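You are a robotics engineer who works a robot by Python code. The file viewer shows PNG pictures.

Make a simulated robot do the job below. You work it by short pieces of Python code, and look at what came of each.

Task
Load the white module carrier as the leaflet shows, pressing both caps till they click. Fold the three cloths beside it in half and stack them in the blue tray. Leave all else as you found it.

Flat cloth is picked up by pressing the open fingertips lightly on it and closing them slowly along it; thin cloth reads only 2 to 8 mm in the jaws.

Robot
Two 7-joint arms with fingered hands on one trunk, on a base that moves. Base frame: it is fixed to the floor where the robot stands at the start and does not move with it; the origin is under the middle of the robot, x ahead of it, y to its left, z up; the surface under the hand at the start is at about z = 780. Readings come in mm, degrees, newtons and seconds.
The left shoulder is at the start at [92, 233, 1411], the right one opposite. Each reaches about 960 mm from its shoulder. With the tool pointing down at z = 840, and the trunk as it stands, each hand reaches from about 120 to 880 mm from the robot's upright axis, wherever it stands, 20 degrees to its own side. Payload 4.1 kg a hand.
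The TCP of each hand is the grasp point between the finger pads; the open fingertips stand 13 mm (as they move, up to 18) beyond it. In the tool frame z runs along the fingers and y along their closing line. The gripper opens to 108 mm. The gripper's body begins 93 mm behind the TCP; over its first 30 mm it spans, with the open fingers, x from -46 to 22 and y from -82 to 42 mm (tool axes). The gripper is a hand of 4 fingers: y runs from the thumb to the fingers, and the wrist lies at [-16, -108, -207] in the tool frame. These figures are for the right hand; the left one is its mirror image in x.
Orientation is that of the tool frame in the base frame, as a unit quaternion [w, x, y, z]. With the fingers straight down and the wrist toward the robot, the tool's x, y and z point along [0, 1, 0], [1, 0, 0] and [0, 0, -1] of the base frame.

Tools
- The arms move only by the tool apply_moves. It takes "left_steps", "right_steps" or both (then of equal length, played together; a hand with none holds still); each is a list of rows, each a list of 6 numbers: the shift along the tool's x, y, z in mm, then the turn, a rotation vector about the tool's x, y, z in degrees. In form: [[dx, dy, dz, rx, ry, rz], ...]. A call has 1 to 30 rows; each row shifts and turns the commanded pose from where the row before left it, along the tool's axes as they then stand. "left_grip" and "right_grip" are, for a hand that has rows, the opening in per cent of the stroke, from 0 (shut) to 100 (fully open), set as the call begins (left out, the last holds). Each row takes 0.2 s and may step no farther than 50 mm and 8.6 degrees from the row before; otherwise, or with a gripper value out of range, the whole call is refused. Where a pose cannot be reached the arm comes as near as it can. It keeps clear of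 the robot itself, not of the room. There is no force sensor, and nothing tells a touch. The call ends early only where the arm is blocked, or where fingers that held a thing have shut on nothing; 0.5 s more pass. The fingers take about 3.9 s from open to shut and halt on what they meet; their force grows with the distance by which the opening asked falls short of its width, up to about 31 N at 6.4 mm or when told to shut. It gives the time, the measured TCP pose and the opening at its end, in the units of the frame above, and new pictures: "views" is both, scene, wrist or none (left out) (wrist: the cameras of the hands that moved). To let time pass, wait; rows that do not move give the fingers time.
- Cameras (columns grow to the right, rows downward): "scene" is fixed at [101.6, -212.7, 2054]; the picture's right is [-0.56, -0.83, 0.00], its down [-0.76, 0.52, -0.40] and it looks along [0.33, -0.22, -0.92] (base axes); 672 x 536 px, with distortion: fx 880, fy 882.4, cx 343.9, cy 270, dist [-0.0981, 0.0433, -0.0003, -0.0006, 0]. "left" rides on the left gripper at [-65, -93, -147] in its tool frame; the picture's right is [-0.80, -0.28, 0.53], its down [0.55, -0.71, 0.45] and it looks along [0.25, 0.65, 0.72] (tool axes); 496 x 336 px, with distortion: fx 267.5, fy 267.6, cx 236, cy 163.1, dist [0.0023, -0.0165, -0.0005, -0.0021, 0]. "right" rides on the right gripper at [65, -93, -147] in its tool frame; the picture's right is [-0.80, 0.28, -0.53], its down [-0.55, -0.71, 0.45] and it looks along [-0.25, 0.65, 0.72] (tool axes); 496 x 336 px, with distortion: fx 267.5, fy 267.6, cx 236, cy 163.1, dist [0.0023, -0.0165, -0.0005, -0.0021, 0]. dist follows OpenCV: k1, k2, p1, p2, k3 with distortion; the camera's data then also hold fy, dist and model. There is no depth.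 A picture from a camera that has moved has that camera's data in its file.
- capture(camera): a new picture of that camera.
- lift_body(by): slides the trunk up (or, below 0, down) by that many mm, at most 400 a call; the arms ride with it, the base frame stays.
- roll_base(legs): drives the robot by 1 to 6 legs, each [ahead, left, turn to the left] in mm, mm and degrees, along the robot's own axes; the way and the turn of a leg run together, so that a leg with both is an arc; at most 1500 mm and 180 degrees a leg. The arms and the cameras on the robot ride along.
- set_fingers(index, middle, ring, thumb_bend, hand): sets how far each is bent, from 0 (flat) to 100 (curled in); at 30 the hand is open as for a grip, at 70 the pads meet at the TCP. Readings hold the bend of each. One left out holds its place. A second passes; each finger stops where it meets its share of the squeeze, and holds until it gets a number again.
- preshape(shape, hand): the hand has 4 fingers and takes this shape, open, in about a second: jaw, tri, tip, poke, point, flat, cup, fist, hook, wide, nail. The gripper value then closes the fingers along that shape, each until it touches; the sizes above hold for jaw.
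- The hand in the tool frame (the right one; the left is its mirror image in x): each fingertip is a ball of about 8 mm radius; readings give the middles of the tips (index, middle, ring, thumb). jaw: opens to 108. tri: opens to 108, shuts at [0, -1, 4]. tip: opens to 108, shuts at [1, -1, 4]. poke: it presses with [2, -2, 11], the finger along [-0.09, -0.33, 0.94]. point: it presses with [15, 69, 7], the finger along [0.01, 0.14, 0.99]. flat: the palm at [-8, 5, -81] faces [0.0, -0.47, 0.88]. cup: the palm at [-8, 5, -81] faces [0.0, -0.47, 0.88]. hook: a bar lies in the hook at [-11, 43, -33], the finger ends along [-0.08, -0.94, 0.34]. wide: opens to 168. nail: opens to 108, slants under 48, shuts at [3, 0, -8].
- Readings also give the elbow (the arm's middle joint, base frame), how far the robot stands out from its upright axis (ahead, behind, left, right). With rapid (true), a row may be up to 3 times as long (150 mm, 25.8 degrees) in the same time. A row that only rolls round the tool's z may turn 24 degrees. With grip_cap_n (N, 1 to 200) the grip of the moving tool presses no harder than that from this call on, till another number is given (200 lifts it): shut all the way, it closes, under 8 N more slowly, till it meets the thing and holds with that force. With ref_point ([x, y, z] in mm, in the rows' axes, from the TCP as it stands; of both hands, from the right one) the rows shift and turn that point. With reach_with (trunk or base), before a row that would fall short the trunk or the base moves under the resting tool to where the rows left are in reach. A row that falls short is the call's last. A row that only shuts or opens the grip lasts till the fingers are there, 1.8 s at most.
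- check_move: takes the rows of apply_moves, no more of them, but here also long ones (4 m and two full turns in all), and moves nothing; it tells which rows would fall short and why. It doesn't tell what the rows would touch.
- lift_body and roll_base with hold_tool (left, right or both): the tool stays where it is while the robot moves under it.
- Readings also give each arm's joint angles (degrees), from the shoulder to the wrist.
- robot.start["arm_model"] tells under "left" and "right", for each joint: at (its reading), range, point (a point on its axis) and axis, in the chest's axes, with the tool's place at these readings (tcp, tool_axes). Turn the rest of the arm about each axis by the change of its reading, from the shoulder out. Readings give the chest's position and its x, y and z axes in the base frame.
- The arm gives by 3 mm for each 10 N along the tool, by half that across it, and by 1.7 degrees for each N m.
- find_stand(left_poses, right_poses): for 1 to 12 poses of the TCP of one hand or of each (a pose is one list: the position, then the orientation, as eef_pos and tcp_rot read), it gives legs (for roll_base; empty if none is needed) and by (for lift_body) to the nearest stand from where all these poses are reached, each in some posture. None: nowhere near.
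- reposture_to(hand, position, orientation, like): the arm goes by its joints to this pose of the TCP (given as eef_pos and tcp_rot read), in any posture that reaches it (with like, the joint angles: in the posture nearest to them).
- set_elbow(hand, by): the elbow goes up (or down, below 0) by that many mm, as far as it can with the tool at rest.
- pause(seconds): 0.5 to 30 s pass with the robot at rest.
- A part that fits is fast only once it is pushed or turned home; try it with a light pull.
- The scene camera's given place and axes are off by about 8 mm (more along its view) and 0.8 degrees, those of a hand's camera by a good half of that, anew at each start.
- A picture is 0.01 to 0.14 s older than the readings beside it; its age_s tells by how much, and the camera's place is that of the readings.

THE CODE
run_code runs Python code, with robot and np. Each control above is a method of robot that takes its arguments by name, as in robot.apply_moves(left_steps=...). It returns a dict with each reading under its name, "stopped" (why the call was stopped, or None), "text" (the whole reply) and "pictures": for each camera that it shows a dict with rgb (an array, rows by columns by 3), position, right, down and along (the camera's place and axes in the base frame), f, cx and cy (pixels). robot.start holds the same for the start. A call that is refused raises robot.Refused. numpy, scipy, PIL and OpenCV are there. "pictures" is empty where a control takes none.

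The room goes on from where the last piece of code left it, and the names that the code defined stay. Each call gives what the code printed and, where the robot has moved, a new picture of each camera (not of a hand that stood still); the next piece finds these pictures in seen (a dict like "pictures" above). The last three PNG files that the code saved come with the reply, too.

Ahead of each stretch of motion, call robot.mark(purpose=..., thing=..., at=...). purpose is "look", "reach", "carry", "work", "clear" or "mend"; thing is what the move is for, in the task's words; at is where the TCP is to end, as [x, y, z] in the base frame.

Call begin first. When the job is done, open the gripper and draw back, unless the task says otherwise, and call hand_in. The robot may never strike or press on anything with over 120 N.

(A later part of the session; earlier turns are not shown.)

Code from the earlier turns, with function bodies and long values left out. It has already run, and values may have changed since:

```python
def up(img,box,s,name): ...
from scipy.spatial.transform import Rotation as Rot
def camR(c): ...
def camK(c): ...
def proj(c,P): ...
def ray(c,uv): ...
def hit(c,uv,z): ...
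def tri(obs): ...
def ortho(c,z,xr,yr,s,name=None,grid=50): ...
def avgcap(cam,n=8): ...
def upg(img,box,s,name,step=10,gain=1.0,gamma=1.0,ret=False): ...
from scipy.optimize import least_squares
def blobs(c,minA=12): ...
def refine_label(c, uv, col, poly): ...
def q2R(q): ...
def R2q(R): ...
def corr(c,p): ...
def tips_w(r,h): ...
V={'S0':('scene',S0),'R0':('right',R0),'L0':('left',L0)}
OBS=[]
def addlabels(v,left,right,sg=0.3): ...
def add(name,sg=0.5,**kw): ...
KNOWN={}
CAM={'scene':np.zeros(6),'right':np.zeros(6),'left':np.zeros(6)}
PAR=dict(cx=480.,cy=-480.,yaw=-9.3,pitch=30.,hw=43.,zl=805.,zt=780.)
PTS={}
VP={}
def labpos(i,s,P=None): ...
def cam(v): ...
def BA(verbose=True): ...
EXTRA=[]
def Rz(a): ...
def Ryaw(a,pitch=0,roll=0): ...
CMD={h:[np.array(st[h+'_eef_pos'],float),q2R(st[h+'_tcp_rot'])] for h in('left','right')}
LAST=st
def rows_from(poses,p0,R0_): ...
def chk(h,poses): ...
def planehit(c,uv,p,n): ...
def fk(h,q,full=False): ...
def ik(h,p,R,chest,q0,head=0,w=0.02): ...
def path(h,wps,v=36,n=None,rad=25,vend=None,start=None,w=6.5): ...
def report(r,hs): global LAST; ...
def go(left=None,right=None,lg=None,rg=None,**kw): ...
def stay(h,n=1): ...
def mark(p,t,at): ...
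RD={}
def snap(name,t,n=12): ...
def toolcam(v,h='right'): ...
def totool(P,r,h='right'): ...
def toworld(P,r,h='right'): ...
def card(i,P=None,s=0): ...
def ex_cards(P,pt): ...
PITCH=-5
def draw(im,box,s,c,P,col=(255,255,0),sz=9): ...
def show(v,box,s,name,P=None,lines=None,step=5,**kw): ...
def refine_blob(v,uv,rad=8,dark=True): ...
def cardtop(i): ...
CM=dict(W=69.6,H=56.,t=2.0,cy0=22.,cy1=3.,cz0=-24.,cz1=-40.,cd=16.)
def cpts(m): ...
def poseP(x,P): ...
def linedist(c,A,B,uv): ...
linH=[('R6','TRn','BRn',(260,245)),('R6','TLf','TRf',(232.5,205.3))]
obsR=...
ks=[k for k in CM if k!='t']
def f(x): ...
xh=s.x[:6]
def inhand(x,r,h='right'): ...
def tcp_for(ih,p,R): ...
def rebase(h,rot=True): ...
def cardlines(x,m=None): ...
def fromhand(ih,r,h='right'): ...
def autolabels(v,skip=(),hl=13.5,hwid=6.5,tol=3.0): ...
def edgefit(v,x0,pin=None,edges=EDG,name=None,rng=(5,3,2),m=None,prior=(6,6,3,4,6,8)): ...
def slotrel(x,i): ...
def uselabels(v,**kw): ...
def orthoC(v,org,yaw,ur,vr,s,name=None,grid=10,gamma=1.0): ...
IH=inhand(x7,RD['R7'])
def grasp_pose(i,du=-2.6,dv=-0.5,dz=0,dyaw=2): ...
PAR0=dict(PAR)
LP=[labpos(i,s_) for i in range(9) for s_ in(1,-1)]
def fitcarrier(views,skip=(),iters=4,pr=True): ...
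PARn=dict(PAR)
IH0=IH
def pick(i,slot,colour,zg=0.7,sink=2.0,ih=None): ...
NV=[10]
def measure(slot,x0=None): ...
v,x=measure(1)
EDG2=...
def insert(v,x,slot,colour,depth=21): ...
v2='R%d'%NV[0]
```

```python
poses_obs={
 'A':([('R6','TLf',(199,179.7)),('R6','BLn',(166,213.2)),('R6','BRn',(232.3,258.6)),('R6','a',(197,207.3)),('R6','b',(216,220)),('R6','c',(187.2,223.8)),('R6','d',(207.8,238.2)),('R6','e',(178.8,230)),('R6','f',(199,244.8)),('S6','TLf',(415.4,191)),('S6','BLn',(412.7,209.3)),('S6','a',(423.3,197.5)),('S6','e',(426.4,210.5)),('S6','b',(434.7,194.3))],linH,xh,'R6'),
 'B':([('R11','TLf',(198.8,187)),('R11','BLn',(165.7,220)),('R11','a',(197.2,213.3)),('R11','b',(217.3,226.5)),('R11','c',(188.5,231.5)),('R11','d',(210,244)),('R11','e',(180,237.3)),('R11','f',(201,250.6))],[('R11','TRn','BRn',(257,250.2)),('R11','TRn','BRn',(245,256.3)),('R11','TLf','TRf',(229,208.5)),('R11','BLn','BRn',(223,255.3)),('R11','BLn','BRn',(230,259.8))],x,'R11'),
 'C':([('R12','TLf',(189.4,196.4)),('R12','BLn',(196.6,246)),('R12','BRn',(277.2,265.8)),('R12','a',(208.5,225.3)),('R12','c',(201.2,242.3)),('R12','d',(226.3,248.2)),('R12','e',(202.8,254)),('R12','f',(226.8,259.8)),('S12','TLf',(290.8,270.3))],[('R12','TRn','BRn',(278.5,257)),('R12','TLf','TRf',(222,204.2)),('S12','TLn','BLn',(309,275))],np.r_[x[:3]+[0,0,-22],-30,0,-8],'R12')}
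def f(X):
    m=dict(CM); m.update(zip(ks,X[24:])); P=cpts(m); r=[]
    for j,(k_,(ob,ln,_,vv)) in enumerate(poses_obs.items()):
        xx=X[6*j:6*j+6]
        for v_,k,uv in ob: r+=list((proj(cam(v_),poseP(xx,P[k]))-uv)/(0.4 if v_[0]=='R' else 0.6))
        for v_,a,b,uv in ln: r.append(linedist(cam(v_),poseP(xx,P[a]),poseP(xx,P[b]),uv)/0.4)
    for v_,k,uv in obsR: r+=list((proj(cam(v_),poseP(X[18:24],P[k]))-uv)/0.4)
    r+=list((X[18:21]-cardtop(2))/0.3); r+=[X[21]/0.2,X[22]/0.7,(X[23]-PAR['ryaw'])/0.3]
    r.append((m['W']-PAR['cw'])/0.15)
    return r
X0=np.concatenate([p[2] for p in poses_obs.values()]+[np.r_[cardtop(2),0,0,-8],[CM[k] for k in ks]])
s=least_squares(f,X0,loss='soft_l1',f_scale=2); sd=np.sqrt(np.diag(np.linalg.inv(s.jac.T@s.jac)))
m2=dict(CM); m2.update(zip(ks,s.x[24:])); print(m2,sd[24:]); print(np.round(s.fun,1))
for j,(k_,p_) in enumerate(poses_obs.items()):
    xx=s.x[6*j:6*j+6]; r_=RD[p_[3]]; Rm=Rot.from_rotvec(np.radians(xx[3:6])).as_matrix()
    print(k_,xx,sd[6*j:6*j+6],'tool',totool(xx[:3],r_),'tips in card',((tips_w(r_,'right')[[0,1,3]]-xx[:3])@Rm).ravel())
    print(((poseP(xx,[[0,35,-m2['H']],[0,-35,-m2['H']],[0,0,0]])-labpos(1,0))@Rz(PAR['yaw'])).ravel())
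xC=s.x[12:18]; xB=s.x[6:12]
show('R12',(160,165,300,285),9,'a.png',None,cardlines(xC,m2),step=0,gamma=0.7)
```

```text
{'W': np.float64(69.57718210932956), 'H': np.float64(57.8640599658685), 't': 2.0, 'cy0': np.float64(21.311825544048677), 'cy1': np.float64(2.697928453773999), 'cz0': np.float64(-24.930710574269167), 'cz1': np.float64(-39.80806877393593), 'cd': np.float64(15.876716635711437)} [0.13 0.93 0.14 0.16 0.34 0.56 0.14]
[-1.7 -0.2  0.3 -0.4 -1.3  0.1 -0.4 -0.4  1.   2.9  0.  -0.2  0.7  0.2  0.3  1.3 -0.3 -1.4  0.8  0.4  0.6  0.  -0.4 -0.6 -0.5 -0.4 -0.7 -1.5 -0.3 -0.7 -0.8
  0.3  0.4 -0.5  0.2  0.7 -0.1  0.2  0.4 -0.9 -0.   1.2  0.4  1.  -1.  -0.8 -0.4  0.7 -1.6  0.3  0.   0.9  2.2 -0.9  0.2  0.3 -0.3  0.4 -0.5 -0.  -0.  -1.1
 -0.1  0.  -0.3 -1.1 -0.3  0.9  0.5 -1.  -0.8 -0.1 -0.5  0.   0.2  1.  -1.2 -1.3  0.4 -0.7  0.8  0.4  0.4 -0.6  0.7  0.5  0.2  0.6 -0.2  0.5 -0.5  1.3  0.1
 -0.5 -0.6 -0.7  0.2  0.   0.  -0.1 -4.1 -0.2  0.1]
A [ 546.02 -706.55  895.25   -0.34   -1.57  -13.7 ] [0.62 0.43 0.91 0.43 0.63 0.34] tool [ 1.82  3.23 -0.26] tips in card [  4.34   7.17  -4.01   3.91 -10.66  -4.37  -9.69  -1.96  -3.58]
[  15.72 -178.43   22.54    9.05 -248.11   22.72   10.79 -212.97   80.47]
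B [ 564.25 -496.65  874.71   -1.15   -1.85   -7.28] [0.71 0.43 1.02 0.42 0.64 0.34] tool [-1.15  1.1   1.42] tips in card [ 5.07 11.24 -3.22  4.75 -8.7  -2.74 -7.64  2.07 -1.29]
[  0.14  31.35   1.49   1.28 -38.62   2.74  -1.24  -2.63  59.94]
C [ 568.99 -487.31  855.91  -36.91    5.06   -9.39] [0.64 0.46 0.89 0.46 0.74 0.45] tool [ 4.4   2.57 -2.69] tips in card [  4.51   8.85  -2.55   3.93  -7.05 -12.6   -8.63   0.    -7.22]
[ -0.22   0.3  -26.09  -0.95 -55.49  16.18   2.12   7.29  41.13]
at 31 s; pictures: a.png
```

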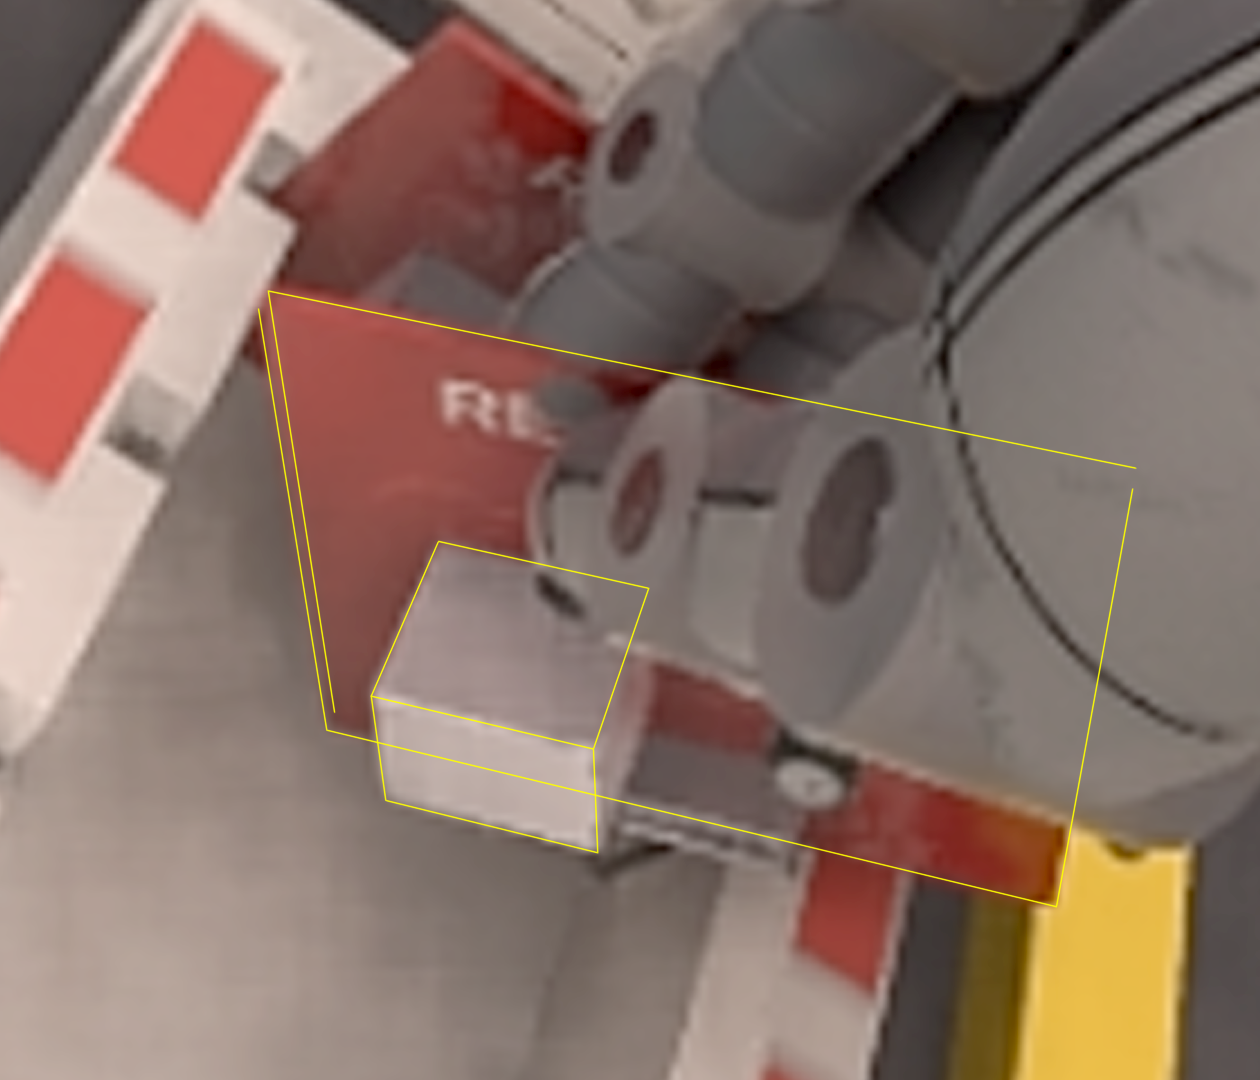

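```python
def f2(X):
    m=dict(CM); m.update(zip(ks,X[24:])); P=cpts(m)
    return f(X)+[(poseP(X[12:18],[0,m['W']/2,-m['H']])[2]-786.2)/0.6]
s=least_squares(f2,s.x,loss='soft_l1',f_scale=2); sd=np.sqrt(np.diag(np.linalg.inv(s.jac.T@s.jac)))
m2=dict(CM); m2.update(zip(ks,s.x[24:])); print({k:round(float(v_),2) for k,v_ in m2.items()},sd[24:],s.cost)
for j,(k_,p_) in enumerate(poses_obs.items()):
    xx=s.x[6*j:6*j+6]; r_=RD[p_[3]]; Rm=Rot.from_rotvec(np.radians(xx[3:6])).as_matrix()
    print(k_,xx,'tool',totool(xx[:3],r_),'tips in card',((tips_w(r_,'right')[[0,1,3]]-xx[:3])@Rm).ravel(),'pin',((toworld([0,0,3.4],r_)-xx[:3])@Rm))
    print(((poseP(xx,[[0,35,-m2['H']],[0,-35,-m2['H']],[0,0,0]])-labpos(1,0))@Rz(PAR['yaw'])).ravel())
xC=s.x[12:18]; xB=s.x[6:12]; xA=s.x[:6]; CM.update(m2)
ihC=inhand(xC,RD['R12'])
p,R=tcp_for(ihC,labpos(1,0)+[0,0,CM['H']+10],Rz(PAR['yaw'])); print(p,R)
rebase('right'); p0,R0_=CMD['right']
pl=path('right',[(p0+[0,0,22],R0_),(p+[0,0,4],R),(p,R)],v=16,rad=10,w=5.5)
for q_,Q_ in pl: 
    xx=np.r_[q_+Q_@ihC[0],np.degrees(Rot.from_matrix(Q_@ihC[1]).as_rotvec())]; print(slotrel(xx,1)[:2].ravel())
print(chk('right',pl)); print(chk('right',pl+[(p+[0,0,-30],R)]))
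```

```text
{'W': 69.67, 'H': 58.67, 't': 2.0, 'cy0': 21.32, 'cy1': 2.65, 'cz0': -25.15, 'cz1': -40.22, 'cd': 15.9} [0.14 0.89 0.14 0.16 0.33 0.55 0.14] 33.836704206639325
A [ 546.03 -706.56  895.25   -0.54   -1.95  -13.76] tool [ 1.8   3.25 -0.26] tips in card [  4.29   7.2   -4.02   3.87 -10.62  -4.43  -9.73  -1.95  -3.52] pin [-2.85 -2.06 -3.85]
[  16.19 -178.65   21.66    9.44 -248.33   22.03   10.81 -212.99   80.48]
B [ 564.29 -496.72  874.66   -1.3    -2.24   -7.35] tool [-1.21  1.14  1.48] tips in card [ 4.99 11.31 -3.17  4.7  -8.63 -2.74 -7.7   2.12 -1.18] pin [-1.08  1.17 -1.98]
[  0.67  31.16   0.57   1.72 -38.82   1.98  -1.19  -2.69  59.88]
C [ 569.62 -487.63  854.92  -37.09    4.87   -9.36] tool [ 4.18  3.13 -1.64] tips in card [  3.8    8.44  -1.65   3.19  -7.44 -11.74  -9.36  -0.41  -6.29] pin [-2.2  -0.37 -6.9 ]
[  0.63  -0.61 -27.71  -0.14 -56.27  14.72   2.78   7.07  40.14]
[ 562.92 -496.19  879.26] [[ 0.05  0.98  0.21]
 [ 0.81 -0.16  0.56]
 [ 0.58  0.14 -0.8 ]]
[  0.62  -0.74 -23.59  -0.14 -56.14  18.64]
[  0.62  -0.74 -14.59  -0.14 -56.14  27.64]
[  0.61   1.    -5.86  -0.16 -55.66  34.67]
[  0.61   6.27  -4.03  -0.16 -53.81  31.23]
[  0.58  11.48  -2.22  -0.16 -51.54  27.48]
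[  0.52  16.59   0.11  -0.14 -48.84  24.02]
[  0.43  21.58   2.97  -0.11 -45.74  20.89]
[  0.31  26.39   6.33  -0.08 -42.27  18.13]
[  0.17  30.64   9.87  -0.04 -38.77  15.92]
[  0.06  33.56  12.68  -0.01 -36.08  14.55]
[  0.    34.83  12.3    0.   -34.83  12.3 ]
[  0.    34.83  10.    -0.   -34.83  10.  ]
every row is in reach
right fingertips at the last pose, as now bent (base frame): [[570.0, -489.0, 877.0], [568.0, -504.0, 867.0], [542.0, -559.0, 915.0], [556.0, -495.0, 873.0]]
every row is in reach
right fingertips at the last pose, as now bent (base frame): [[570.0, -489.0, 847.0], [568.0, -504.0, 837.0], [542.0, -559.0, 885.0], [556.0, -495.0, 843.0]]
at 31 s; pictures: scene
```

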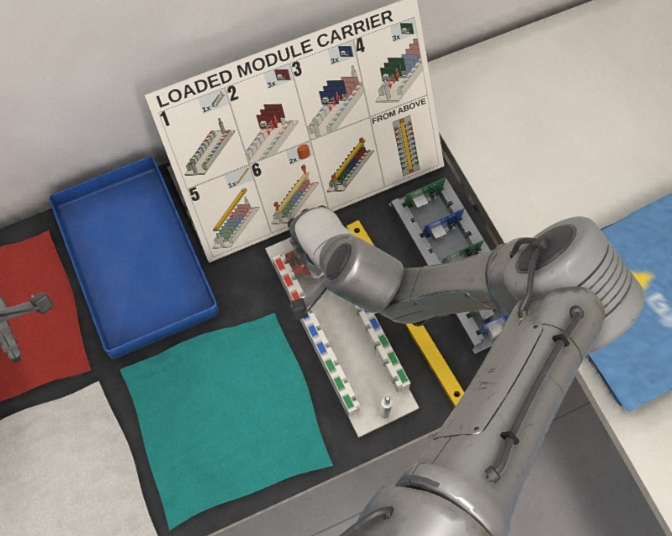

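```python
mark('mend','red module',p)
CMD['right']=[np.array(LAST['right_eef_pos'])-[1.05,1.35,4.1],q2R(LAST['right_tcp_rot'])@Rot.from_rotvec(np.radians([-0.14,0.39,-0.04])).as_matrix()]
p0,R0_=CMD['right']
p,R=tcp_for(ihC,labpos(1,0)+[0,0,CM['H']+12],Rz(PAR['yaw']))
r=go(right=path('right',[(p0+[0,0,33],R0_),(p+[0,0,3],R),(p,R)],v=14,rad=9,w=5))
print(r['right_fingertips'])
snap('R13','right',24); snap('S13','scene'); NV[0]=13
xp=fromhand(ihC,r); print(slotrel(xp,1))
print('labels',[(o[0],o[1],float(o[2]),float(o[3])) for o in autolabels('R13') if o[7]])
show('R13',(160,165,300,295),9,'a.png',LP,cardlines(xp),step=5,gamma=0.7)
show('S13',(260,215,370,325),10,'b.png',LP,cardlines(xp),step=5)
```

```text
right t 34.4 pos [ 563.  -496.5  881.6] err [ 0.08 -0.31  0.34] roterr [ 0.02 -0.48  0.14] w 0.0 q [  3.  58. -32.  67. -29.  24. 122.]
[[8.9, 5.3, 4.6], [-10.4, 4.8, 3.7], [-26.5, -4.4, -70.8], [0.8, -7.0, 2.0]]
[[  0.13  34.1   12.04]
 [ -0.07 -35.57  12.59]
 [  0.14  -0.27  70.98]]
labels [(1, -1, -1.03, 1.65), (2, 1, -0.71, 1.57), (2, -1, -0.77, 1.62)]
at 34 s; pictures: scene, right, a.png, b.png
```

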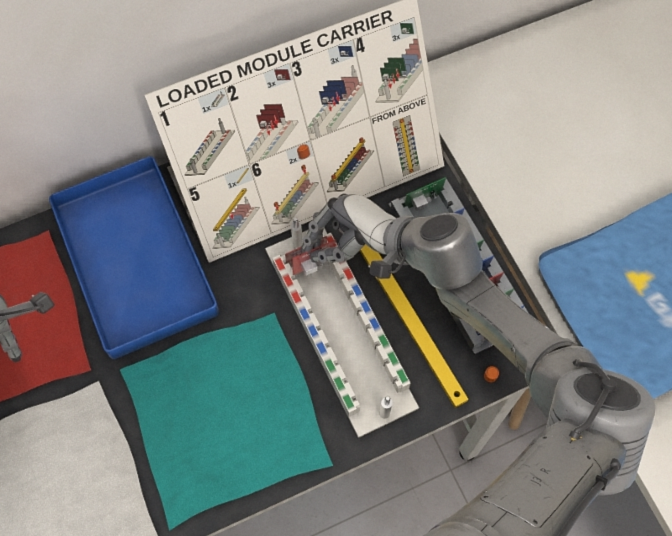

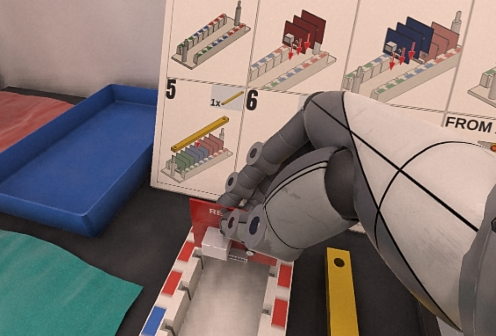

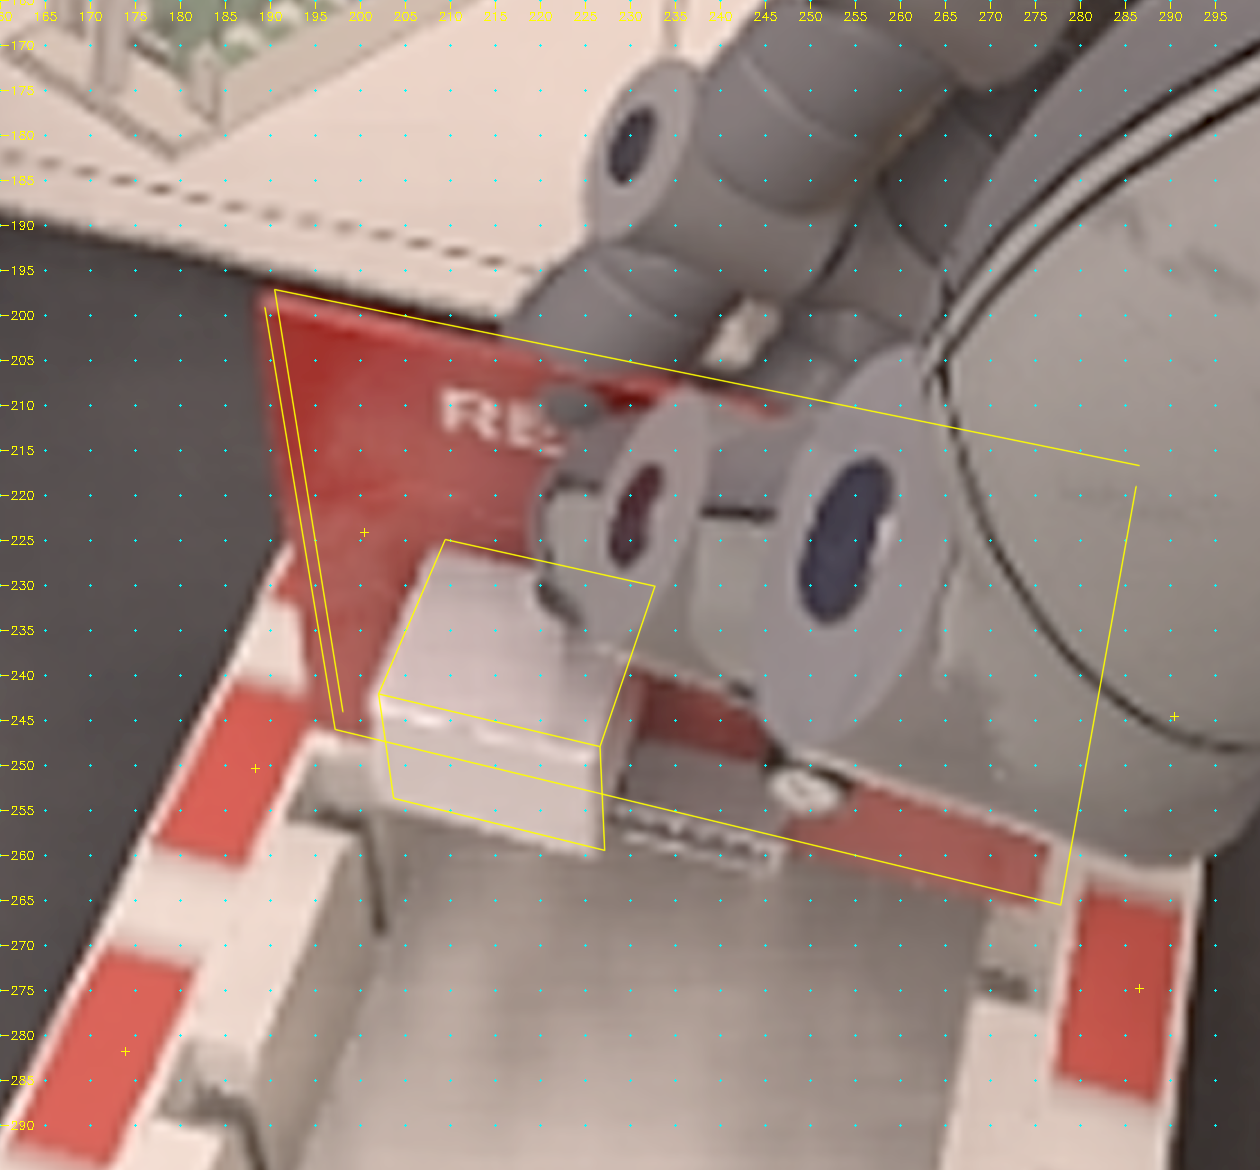

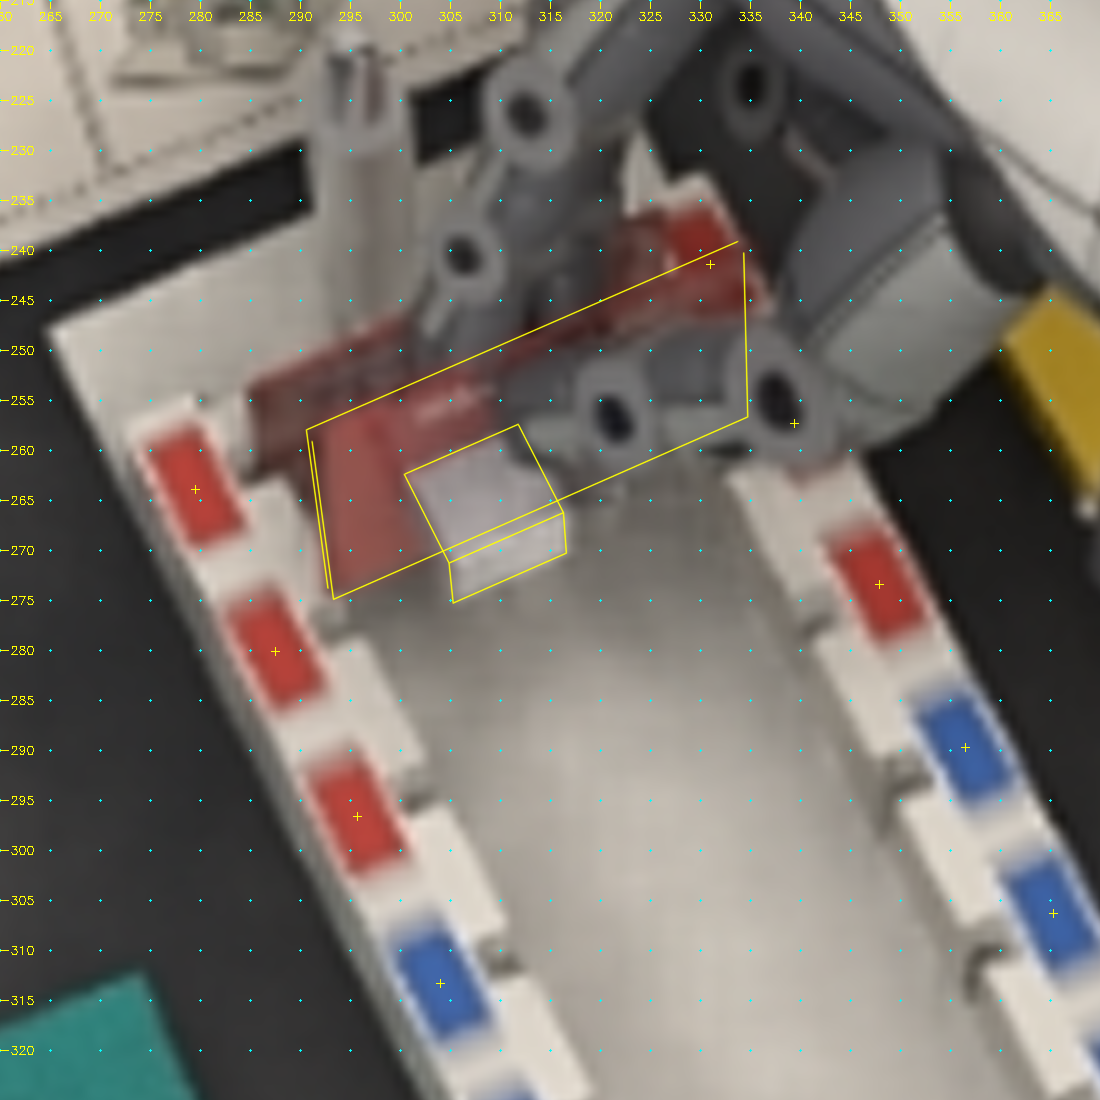

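```python
EP={v_:'0' for v_ in ('S0','R0','L0','R1','S1','R2','R3','R6','R7','R8')}
PAR.update(cx0=PAR0['cx'],cy0=PAR0['cy'],yaw0=PAR0['yaw'])
def labposE(i,s,P,e):
    return labpos(i,s,dict(P,cx=P['cx'+e],cy=P['cy'+e],yaw=P['yaw'+e]))
def BA(verbose=True):
    names=sorted({o[1] for o in OBS if isinstance(o[1],str) and o[1] not in KNOWN})
    for n in names:
        if n not in PTS:
            ob=[(cam(o[0]),o[2]) for o in OBS if o[1]==n]
            PTS[n]=tri(ob)[0] if len(ob)>1 else hit(ob[0][0],ob[0][1],780)
    byv={v:[o for o in OBS if o[0]==v] for v in V}; byv={v:o for v,o in byv.items() if o}
    pk=list(PAR); hv=[v for v in byv if V[v][0]!='scene']
    x0=np.concatenate([CAM['scene'],CAM['right'],CAM['left'],[PAR[k] for k in pk]]+[VP.get(v,np.zeros(6)) for v in hv]+[PTS[n] for n in names])
    def unp(x):
        C={'scene':x[:6],'right':x[6:12],'left':x[12:18]}; P=dict(zip(pk,x[18:18+len(pk)])); o=18+len(pk)
        vp={v:x[o+6*i:o+6*i+6] for i,v in enumerate(hv)}; o+=6*len(hv)
        return C,P,vp,{n:x[o+3*i:o+3*i+3] for i,n in enumerate(names)}
    def res(x,show=False):
        C,P,vp,pt=unp(x); r=[]
        for v,os_ in byv.items():
            c=corr(V[v][1],C[V[v][0]]+vp.get(v,0))
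            X=np.array([labposE(o[1][1],o[1][2],P,EP.get(v,'')) if not isinstance(o[1],str) else (KNOWN[o[1]] if o[1] in KNOWN else pt[o[1]]) for o in os_])
            e=proj(c,X)-np.array([o[2] for o in os_])
            r.append((e/np.array([o[3] for o in os_])[:,None]).ravel())
            if show:
                bad=[(o[1],ee.round(1).tolist()) for o,ee in zip(os_,e) if np.abs(ee).max()>2*o[3]]
                print(v,np.sqrt((e**2).mean()).round(2),bad if bad else '',end='; ')
        r.append(C['scene']/np.array([5,5,8,.5,.5,.5]))
        for h in('right','left'): r.append(C[h]/np.array([2.8,2.8,4,.28,.28,.28]))
        for v in hv: r.append(vp[v]/np.array([.4,.4,.4,.08,.08,.08]))
        r.append([(pt[n][2]-P['zt']-1.5)/1.0 for n in names if n.startswith('t_')]); r.append([(P['zt']-780)/3])
        for f in EXTRA: r.append(f(P,pt))
        return np.concatenate(r)
    s=least_squares(res,x0,loss='soft_l1',f_scale=2.0,x_scale='jac')
    C,P,vp,pt=unp(s.x); CAM.update(C); PAR.update(P); VP.update(vp); PTS.update(pt)
    if verbose:
        res(s.x,True); cov=np.linalg.pinv(s.jac.T@s.jac); sd=np.sqrt(np.diag(cov))
        print(); print(CAM); print('sd',sd[:18]); print({k:(round(float(PAR[k]),2),round(float(sd[18+i]),2)) for i,k in enumerate(pk)})
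for o in autolabels('S10'): OBS.append(('S10',('lab',o[0],o[1]),o[8],0.25))
for v_ in ('R11','R13'): uselabels(v_)
uselabels('R12',skip=[(1,-1)])
OBS.append(('R13',('lab',1,1),[o for o in autolabels('R13') if o[:2]==(1,1)][0][8],0.6))
print([o[:7] for o in autolabels('R13')])
for v_,uv in (('R11',(269,261.5)),('R13',(339,263)),('R10',(135.5,100))):
    u_=refine_blob(v_,np.round(proj(cam(v_),PTS['holeF'])),9); print(v_,u_,proj(cam(v_),PTS['holeF'])); add('holeF',**{v_:u_},sg=0.4)
add('c2L',R10=(209.4,158.3)); add('c3L',R10=(194.8,186)); add('c4L',R10=(176.4,221.3)); add('c4R',R10=(264,275.6)); add('c5L',R10=(152.6,266.8))
BA()
show('R13',(100,130,380,336),5,'a.png',[PTS[k] for k in ('t_tealFR','leafBL','leaf56','leaf67','barFL','barFR','holeF')],None,step=10,gamma=0.8)
```

```text
[(0, 1, 0.16, -0.01), (1, 1, 0.05, -0.09), (2, 1, -0.06, -0.16), (2, -1, -0.11, -0.17), (3, 1, -0.17, -0.2)]
[(1, -1, -1.03, 1.65), (2, 1, -0.71, 1.57), (2, -1, -0.77, 1.62)]
[(0, 1, 0.13, -0.2), (1, 1, -0.02, -0.26), (2, 1, -0.09, -0.29), (2, -1, -0.23, -0.33), (3, 1, -0.25, -0.3)]
[(1, 1, np.float64(-0.01), np.float64(1.2), 191, np.float64(6.01), np.float64(3.04)), (1, -1, np.float64(-1.03), np.float64(1.65), 185, np.float64(5.48), np.float64(2.8)), (2, 1, np.float64(-0.71), np.float64(1.57), 181, np.float64(5.44), np.float64(2.76)), (2, -1, np.float64(-0.77), np.float64(1.62), 185, np.float64(5.48), np.float64(2.81))]
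R11 [269.05 261.64] [268.99 261.51]
R13 [338.71 262.09] [340.42 261.37]
R10 [134.65 100.38] [134.48 100.57]
S0 0.3 ; R0 0.24 ; L0 0.26 ; R1 0.47 ; S1 0.34 ; R2 0.09 ; R3 0.18 ; R6 0.18 ; R7 0.07 ; R10 0.08 ; S10 0.1 ; R11 0.06 ; R12 0.07 ; R13 0.28 ; 
{'scene': array([ 9.4 , -2.04, -2.03, -0.16, -0.42,  0.22]), 'right': array([-0.86, -0.31, -6.47,  0.28,  0.01, -0.34]), 'left': array([-0.25,  0.34, -0.17,  0.1 , -0.02, -0.02])}
sd [3.87 3.27 1.52 0.14 0.16 0.08 0.74 0.74 1.13 0.12 0.11 0.09 1.51 1.52 2.04 0.22 0.23 0.2 ]
{'cx': (475.63, 0.99), 'cy': (-480.64, 0.67), 'yaw': (-8.16, 0.09), 'pitch': (30.0, 0.02), 'hw': (44.02, 0.06), 'zl': (816.7, 0.88), 'zt': (781.23, 1.92), 'rx': (453.59, 1.04), 'ry': (-693.16, 0.78), 'ryaw': (-7.85, 0.17), 'zc': (849.65, 1.06), 'cw': (69.65, 0.31), 'cx0': (474.36, 0.99), 'cy0': (-481.32, 0.67), 'yaw0': (-9.96, 0.09)}
at 34 s; pictures: a.png
```

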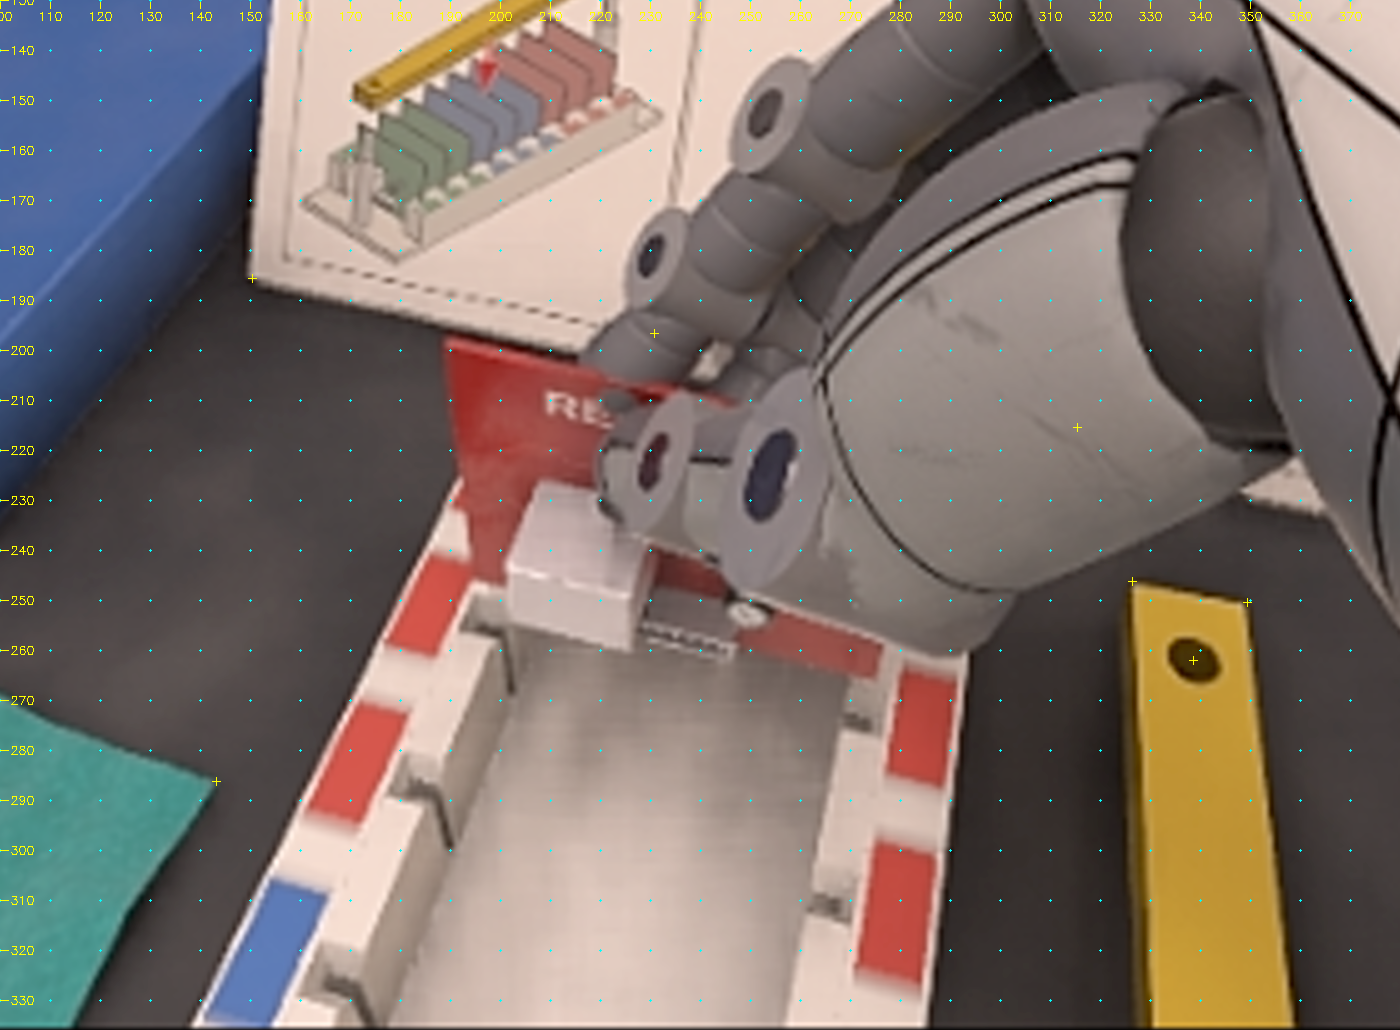

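```python
add('t_tealFR',R13=(143.2,286)); add('leafBL',R13=(150.2,186.2),sg=0.8); add('barFL',R13=(326.4,246.3)); add('barFR',R13=(349.5,250.2))
BA(False)
Rc=Rz(PAR['yaw'])
print('slot bottom',(planehit(cam('R13'),[(202.3,269.2),(190.5,299.5)],labpos(1,0)+Rc@[0,31,0],Rc[:,1])-labpos(1,0))@Rc, [PTS[k][2].round(1) for k in('baseFR','baseNR','baseFL','shN','pinN','pinF','holeF','rackFL')],PAR['zl'],PAR['zt'],CAM['right'])
poses_obs['D']=([('R13','TLf',(188.8,197.3)),('R13','BLn',(194.2,246.2)),('R13','BRn',(275.3,265.8)),('R13','a',(207.6,226)),('R13','c',(200.8,243.3)),('R13','d',(225.6,249.2)),('R13','e',(201.6,255)),('R13','f',(226.2,260.5)),('S13','TLf',(290.5,258.3)),('S13','BLn',(292.8,275)),('S13','a',(300.3,262.8)),('S13','e',(305,275.4)),('S13','f',(316.6,270.4))],
   [('R13','TRn','BRn',(276.8,259)),('R13','TLf','TRf',(215.5,202.8)),('R13','TLf','TRf',(247,209.3))],xp,'R13')
zfloor=PAR['zl']-28.5
def f(X):
    n=len(poses_obs)*6
    m=dict(CM); m.update(zip(ks,X[n+6:])); P=cpts(m); r=[]
    for j,(k_,(ob,ln,_,vv)) in enumerate(poses_obs.items()):
        xx=X[6*j:6*j+6]
        for v_,k,uv in ob: r+=list((proj(cam(v_),poseP(xx,P[k]))-uv)/(0.4 if v_[0]=='R' else 0.5))
        for v_,a,b,uv in ln: r.append(linedist(cam(v_),poseP(xx,P[a]),poseP(xx,P[b]),uv)/0.4)
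    for v_,k,uv in obsR: r+=list((proj(cam(v_),poseP(X[n:n+6],P[k]))-uv)/0.4)
    r+=list((X[n:n+3]-cardtop(2))/0.3); r+=[X[n+3]/0.2,X[n+4]/0.7,(X[n+5]-PAR['ryaw'])/0.3]
    r.append((m['W']-PAR['cw'])/0.15)
    r.append((poseP(X[12:18],[0,m['W']/2,-m['H']])[2]-zfloor)/0.8)
    return r
X0=np.concatenate([xA,xB,xC,xp,np.r_[cardtop(2),0,0,-8],[CM[k] for k in ks]])
s=least_squares(f,X0,loss='soft_l1',f_scale=2); sd=np.sqrt(np.diag(np.linalg.inv(s.jac.T@s.jac)))
m2=dict(CM); m2.update(zip(ks,s.x[30:])); print({k:round(float(v_),2) for k,v_ in m2.items()},sd[30:],s.cost); CM.update(m2)
for j,(k_,p_) in enumerate(poses_obs.items()):
    xx=s.x[6*j:6*j+6]; r_=RD[p_[3]]; Rm=Rot.from_rotvec(np.radians(xx[3:6])).as_matrix()
    print(k_,xx,sd[6*j:6*j+6],'tool',totool(xx[:3],r_),'pin',((toworld([0,0,3.4],r_)-xx[:3])@Rm)); print('   ',slotrel(xx,1).ravel())
xD=s.x[18:24]; xA=s.x[:6]; xB=s.x[6:12]; print('rack card',s.x[24:30])
show('R13',(160,165,300,295),9,'a.png',[labpos(i,s_) for i in range(9) for s_ in(1,-1)],cardlines(xD),step=0,gamma=0.7)
```

```text
slot bottom [[ -0.02  31.   -25.97]
 [-28.97  31.   -26.24]] [np.float64(789.4), np.float64(787.2), np.float64(787.2), np.float64(847.8), np.float64(871.8), np.float64(872.0), np.float64(791.3), np.float64(808.9)] 816.7170780580365 781.1905196625731 [-0.86 -0.31 -6.49  0.28  0.01 -0.34]
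{'W': 69.81, 'H': 58.61, 't': 2.0, 'cy0': 21.27, 'cy1': 2.47, 'cz0': -25.54, 'cz1': -40.66, 'cd': 15.88} [0.14 0.71 0.12 0.14 0.27 0.45 0.13] 40.8337680767465
A [ 545.6  -705.86  896.73   -0.56   -1.77  -13.74] [0.59 0.42 0.89 0.39 0.53 0.33] tool [ 2.44  2.86 -1.78] pin [-2.3  -2.63 -5.36]
    [  16.48 -178.8    21.23    9.68 -248.27   21.65   11.26 -213.     80.01]
B [ 563.92 -496.07  875.75   -1.37   -2.     -7.39] [0.71 0.43 1.02 0.4  0.54 0.34] tool [-0.6   0.84  0.34] pin [-0.67  0.6  -3.1 ]
    [  1.3   30.93  -0.27   2.21 -38.86   1.24  -0.39  -2.73  59.04]
C [ 568.93 -486.45  856.6   -37.24    4.96   -9.49] [0.54 0.38 0.72 0.43 0.64 0.42] tool [ 5.23  2.48 -3.42] pin [-1.25 -0.17 -8.85]
    [  0.97  -0.39 -27.83   0.01 -55.79  14.63   3.19   7.5   39.88]
D [ 565.06 -494.47  887.23    0.78    0.35   -7.13] [0.58 0.28 0.65 0.36 0.6  0.36] tool [ 5.01  2.46 -2.99] pin [-1.28 -0.42 -8.38]
    [ -0.54  34.67  12.38   0.72 -35.12  11.46   0.51  -0.99  70.52]
rack card [ 513.14 -701.5   849.67   -0.01   -3.24   -7.87]
at 34 s; pictures: a.png
```

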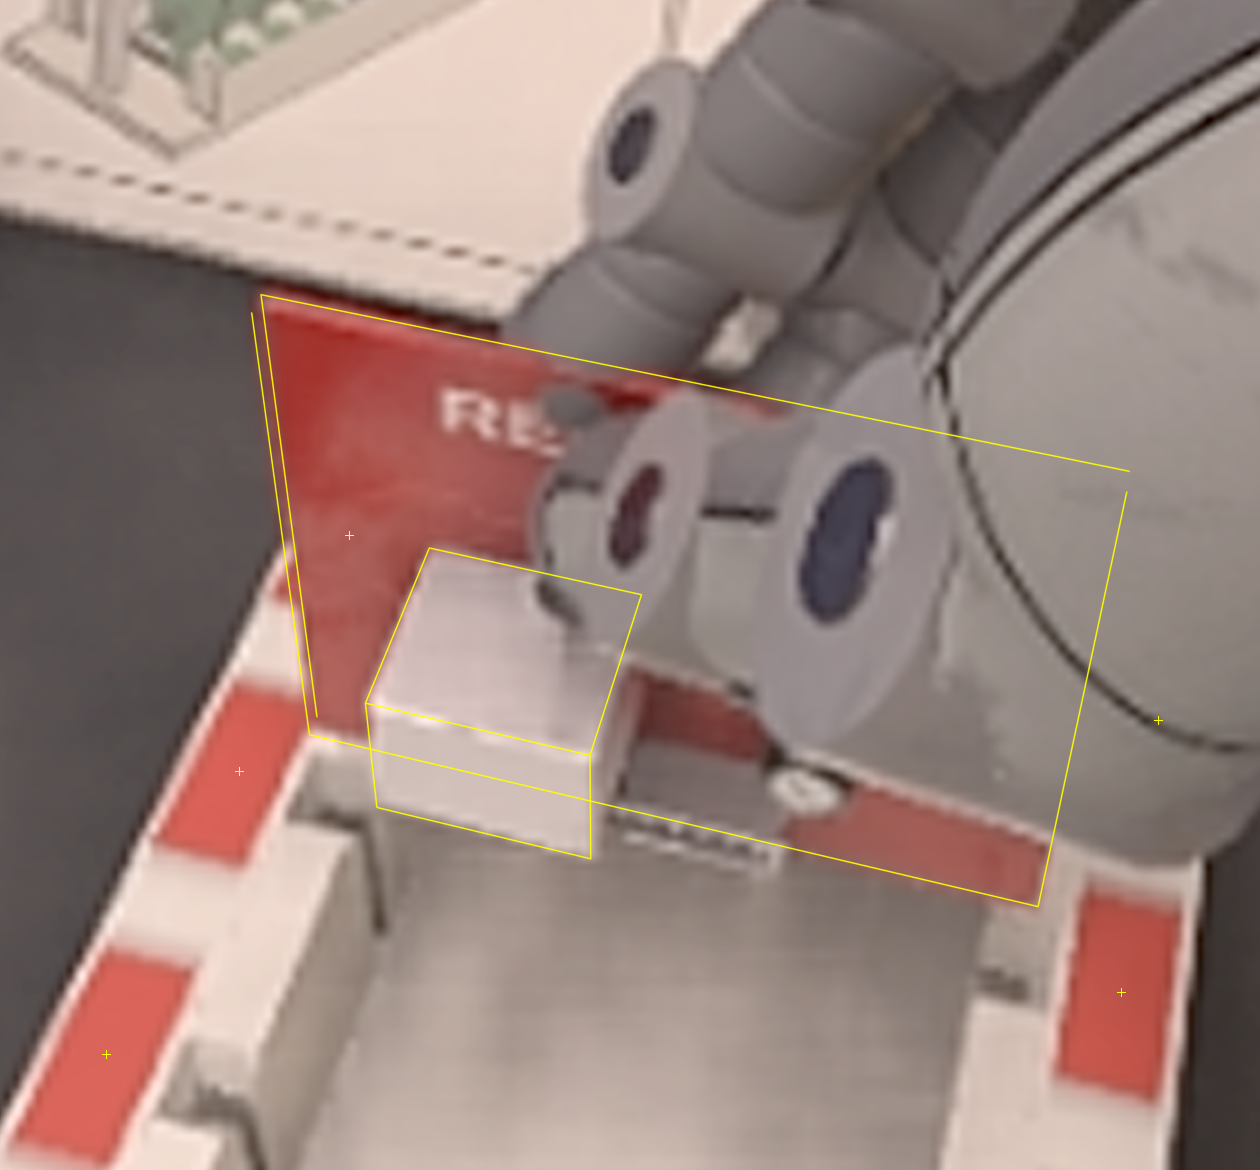

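```python
ihD=inhand(xD,RD['R13']); rebase('right')
mark('work','red module',labpos(1,0)+[0,0,42])
pa,R=tcp_for(ihD,labpos(1,0)+[0,0,CM['H']+6],Rz(PAR['yaw'])); pb=pa+[0,0,-12]
r=go(right=path('right',[(pa,R),(pb,R)],v=4.5,rad=2))
snap('R14','right',12); NV[0]=14
xp=fromhand(ihD,r); print(slotrel(xp,1))
LP=[labpos(i,s_) for i in range(9) for s_ in(1,-1)]
show('R14',(160,165,310,295),8,'a.png',LP,cardlines(xp),step=0,gamma=0.7)
```

```text
right t 36.3 pos [ 562.8 -494.7  863.2] err [ 0.17  0.79 -0.51] roterr [ 0.22  0.02 -0.2 ] w 0.0 q [  3.  56. -31.  65. -29.  23. 120.]
[[ -0.19  35.69  -6.52]
 [  0.16 -34.11  -6.5 ]
 [  0.05   0.81  52.1 ]]
at 36 s; pictures: scene, right, a.png
```

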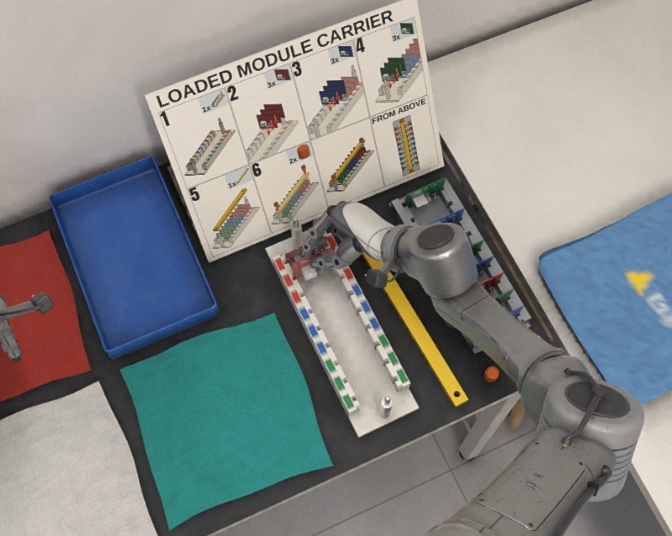

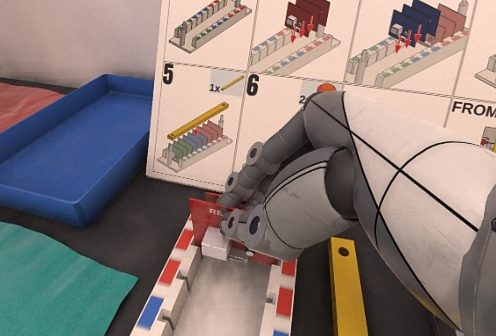

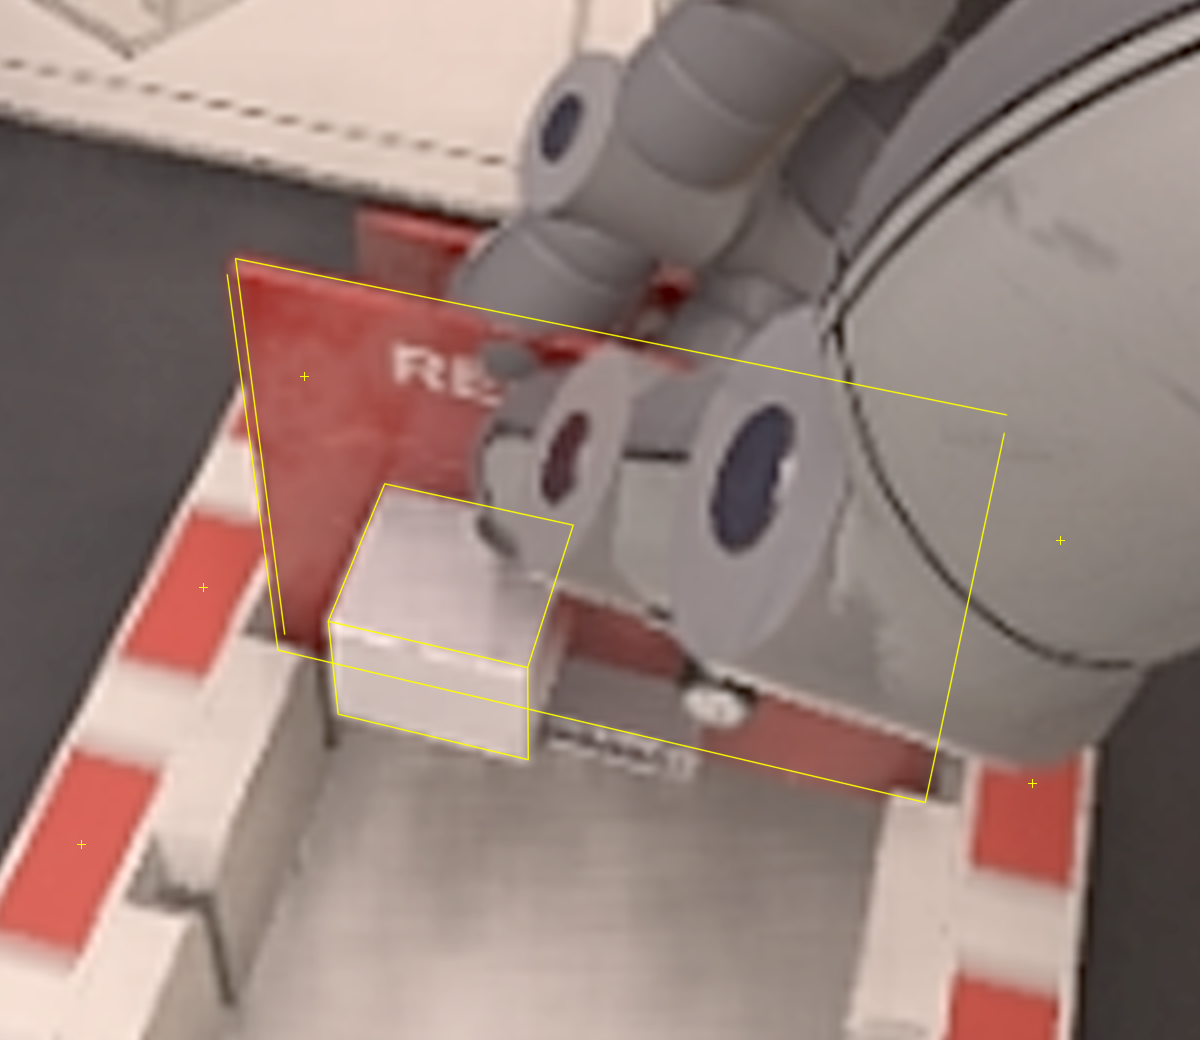

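```python
rebase('right'); p,R=CMD['right']
p1=p+Rc@[0,-0.6,-7]
r=go(right=[(p+Rc@[0,-0.4,-3.5],R),(p1,R)])
assert abs(r['right_eef_pos'][2]-p1[2])<1.6
mark('clear','red module',p1+[0,0,25])
r=go(right=[(p1+Rc@[-0.7,0,0.3],R),(p1+Rc@[-1.5,0,0.6],R),(p1+Rc@[-1.5,0,0.6],R)],rg=11.2)
snap('R15','right',8); NV[0]=15
def seated(i): return np.r_[labpos(i,0)+[0,0,CM['H']-26],0,0,PAR['yaw']]
show('R15',(160,165,310,295),6,'a.png',LP,cardlines(seated(1)),step=0,gamma=0.7)
def grasp_pose(i,du=-1.6,dv=-0.5,dz=0,dyaw=2):
    return cardtop(i)+Rz(PAR['ryaw'])@[du,dv,dz],Ryaw(PAR['ryaw']+dyaw,PITCH)
def approach(i,colour):
    mark('reach',colour+' module',cardtop(i))
    p,R=CMD['right']; g,Rg=grasp_pose(i,dz=2.5)
    r=go(right=path('right',[([p[0]-1,p[1],889],R),([g[0],g[1],889],Rg),(g,Rg)],v=30,rad=20))
    NV[0]+=1; v='R%d'%NV[0]; snap(v,'right',8); snap('S%d'%NV[0],'scene',8)
    show(v,(115,130,295,290),5,'b.png',np.r_[[PTS['c%d%s'%(k,s_)] for k in range(9) for s_ in 'LR'],tips_w(r,'right')],step=0,gamma=0.7)
    fitcarrier(['S%d'%NV[0]])
    return r
print(cardtop(6)); r=approach(6,'red')
show('S%d'%NV[0],(255,210,375,320),8,'c.png',LP,cardlines(seated(1)),step=0)
```

```text
right t 37.2 pos [ 562.2 -495.7  855.9] err [-0.51 -0.41 -0.3 ] roterr [0. 0. 0.] w 0.0 q [  3.  55. -31.  63. -29.  24. 119.]
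right t 38.8 pos [ 561.4 -495.2  856.8] err [ 0.17 -0.12 -0.  ] roterr [0. 0. 0.] w 11.0 q [  3.  55. -31.  64. -29.  24. 119.]
[ 394.11 -685.08  849.67]
right t 42.2 pos [ 392.  -685.1  851.3] err [-0.45  0.26 -0.87] roterr [-0.1   0.17  0.24] w 11.0 q [-20.  68. -20.  71. -38.  11. 108.]
carrier [ 475.64 -480.65   -8.16] n 18 rms 0.09
at 42 s; pictures: scene, right, a.png, b.png, c.png
```

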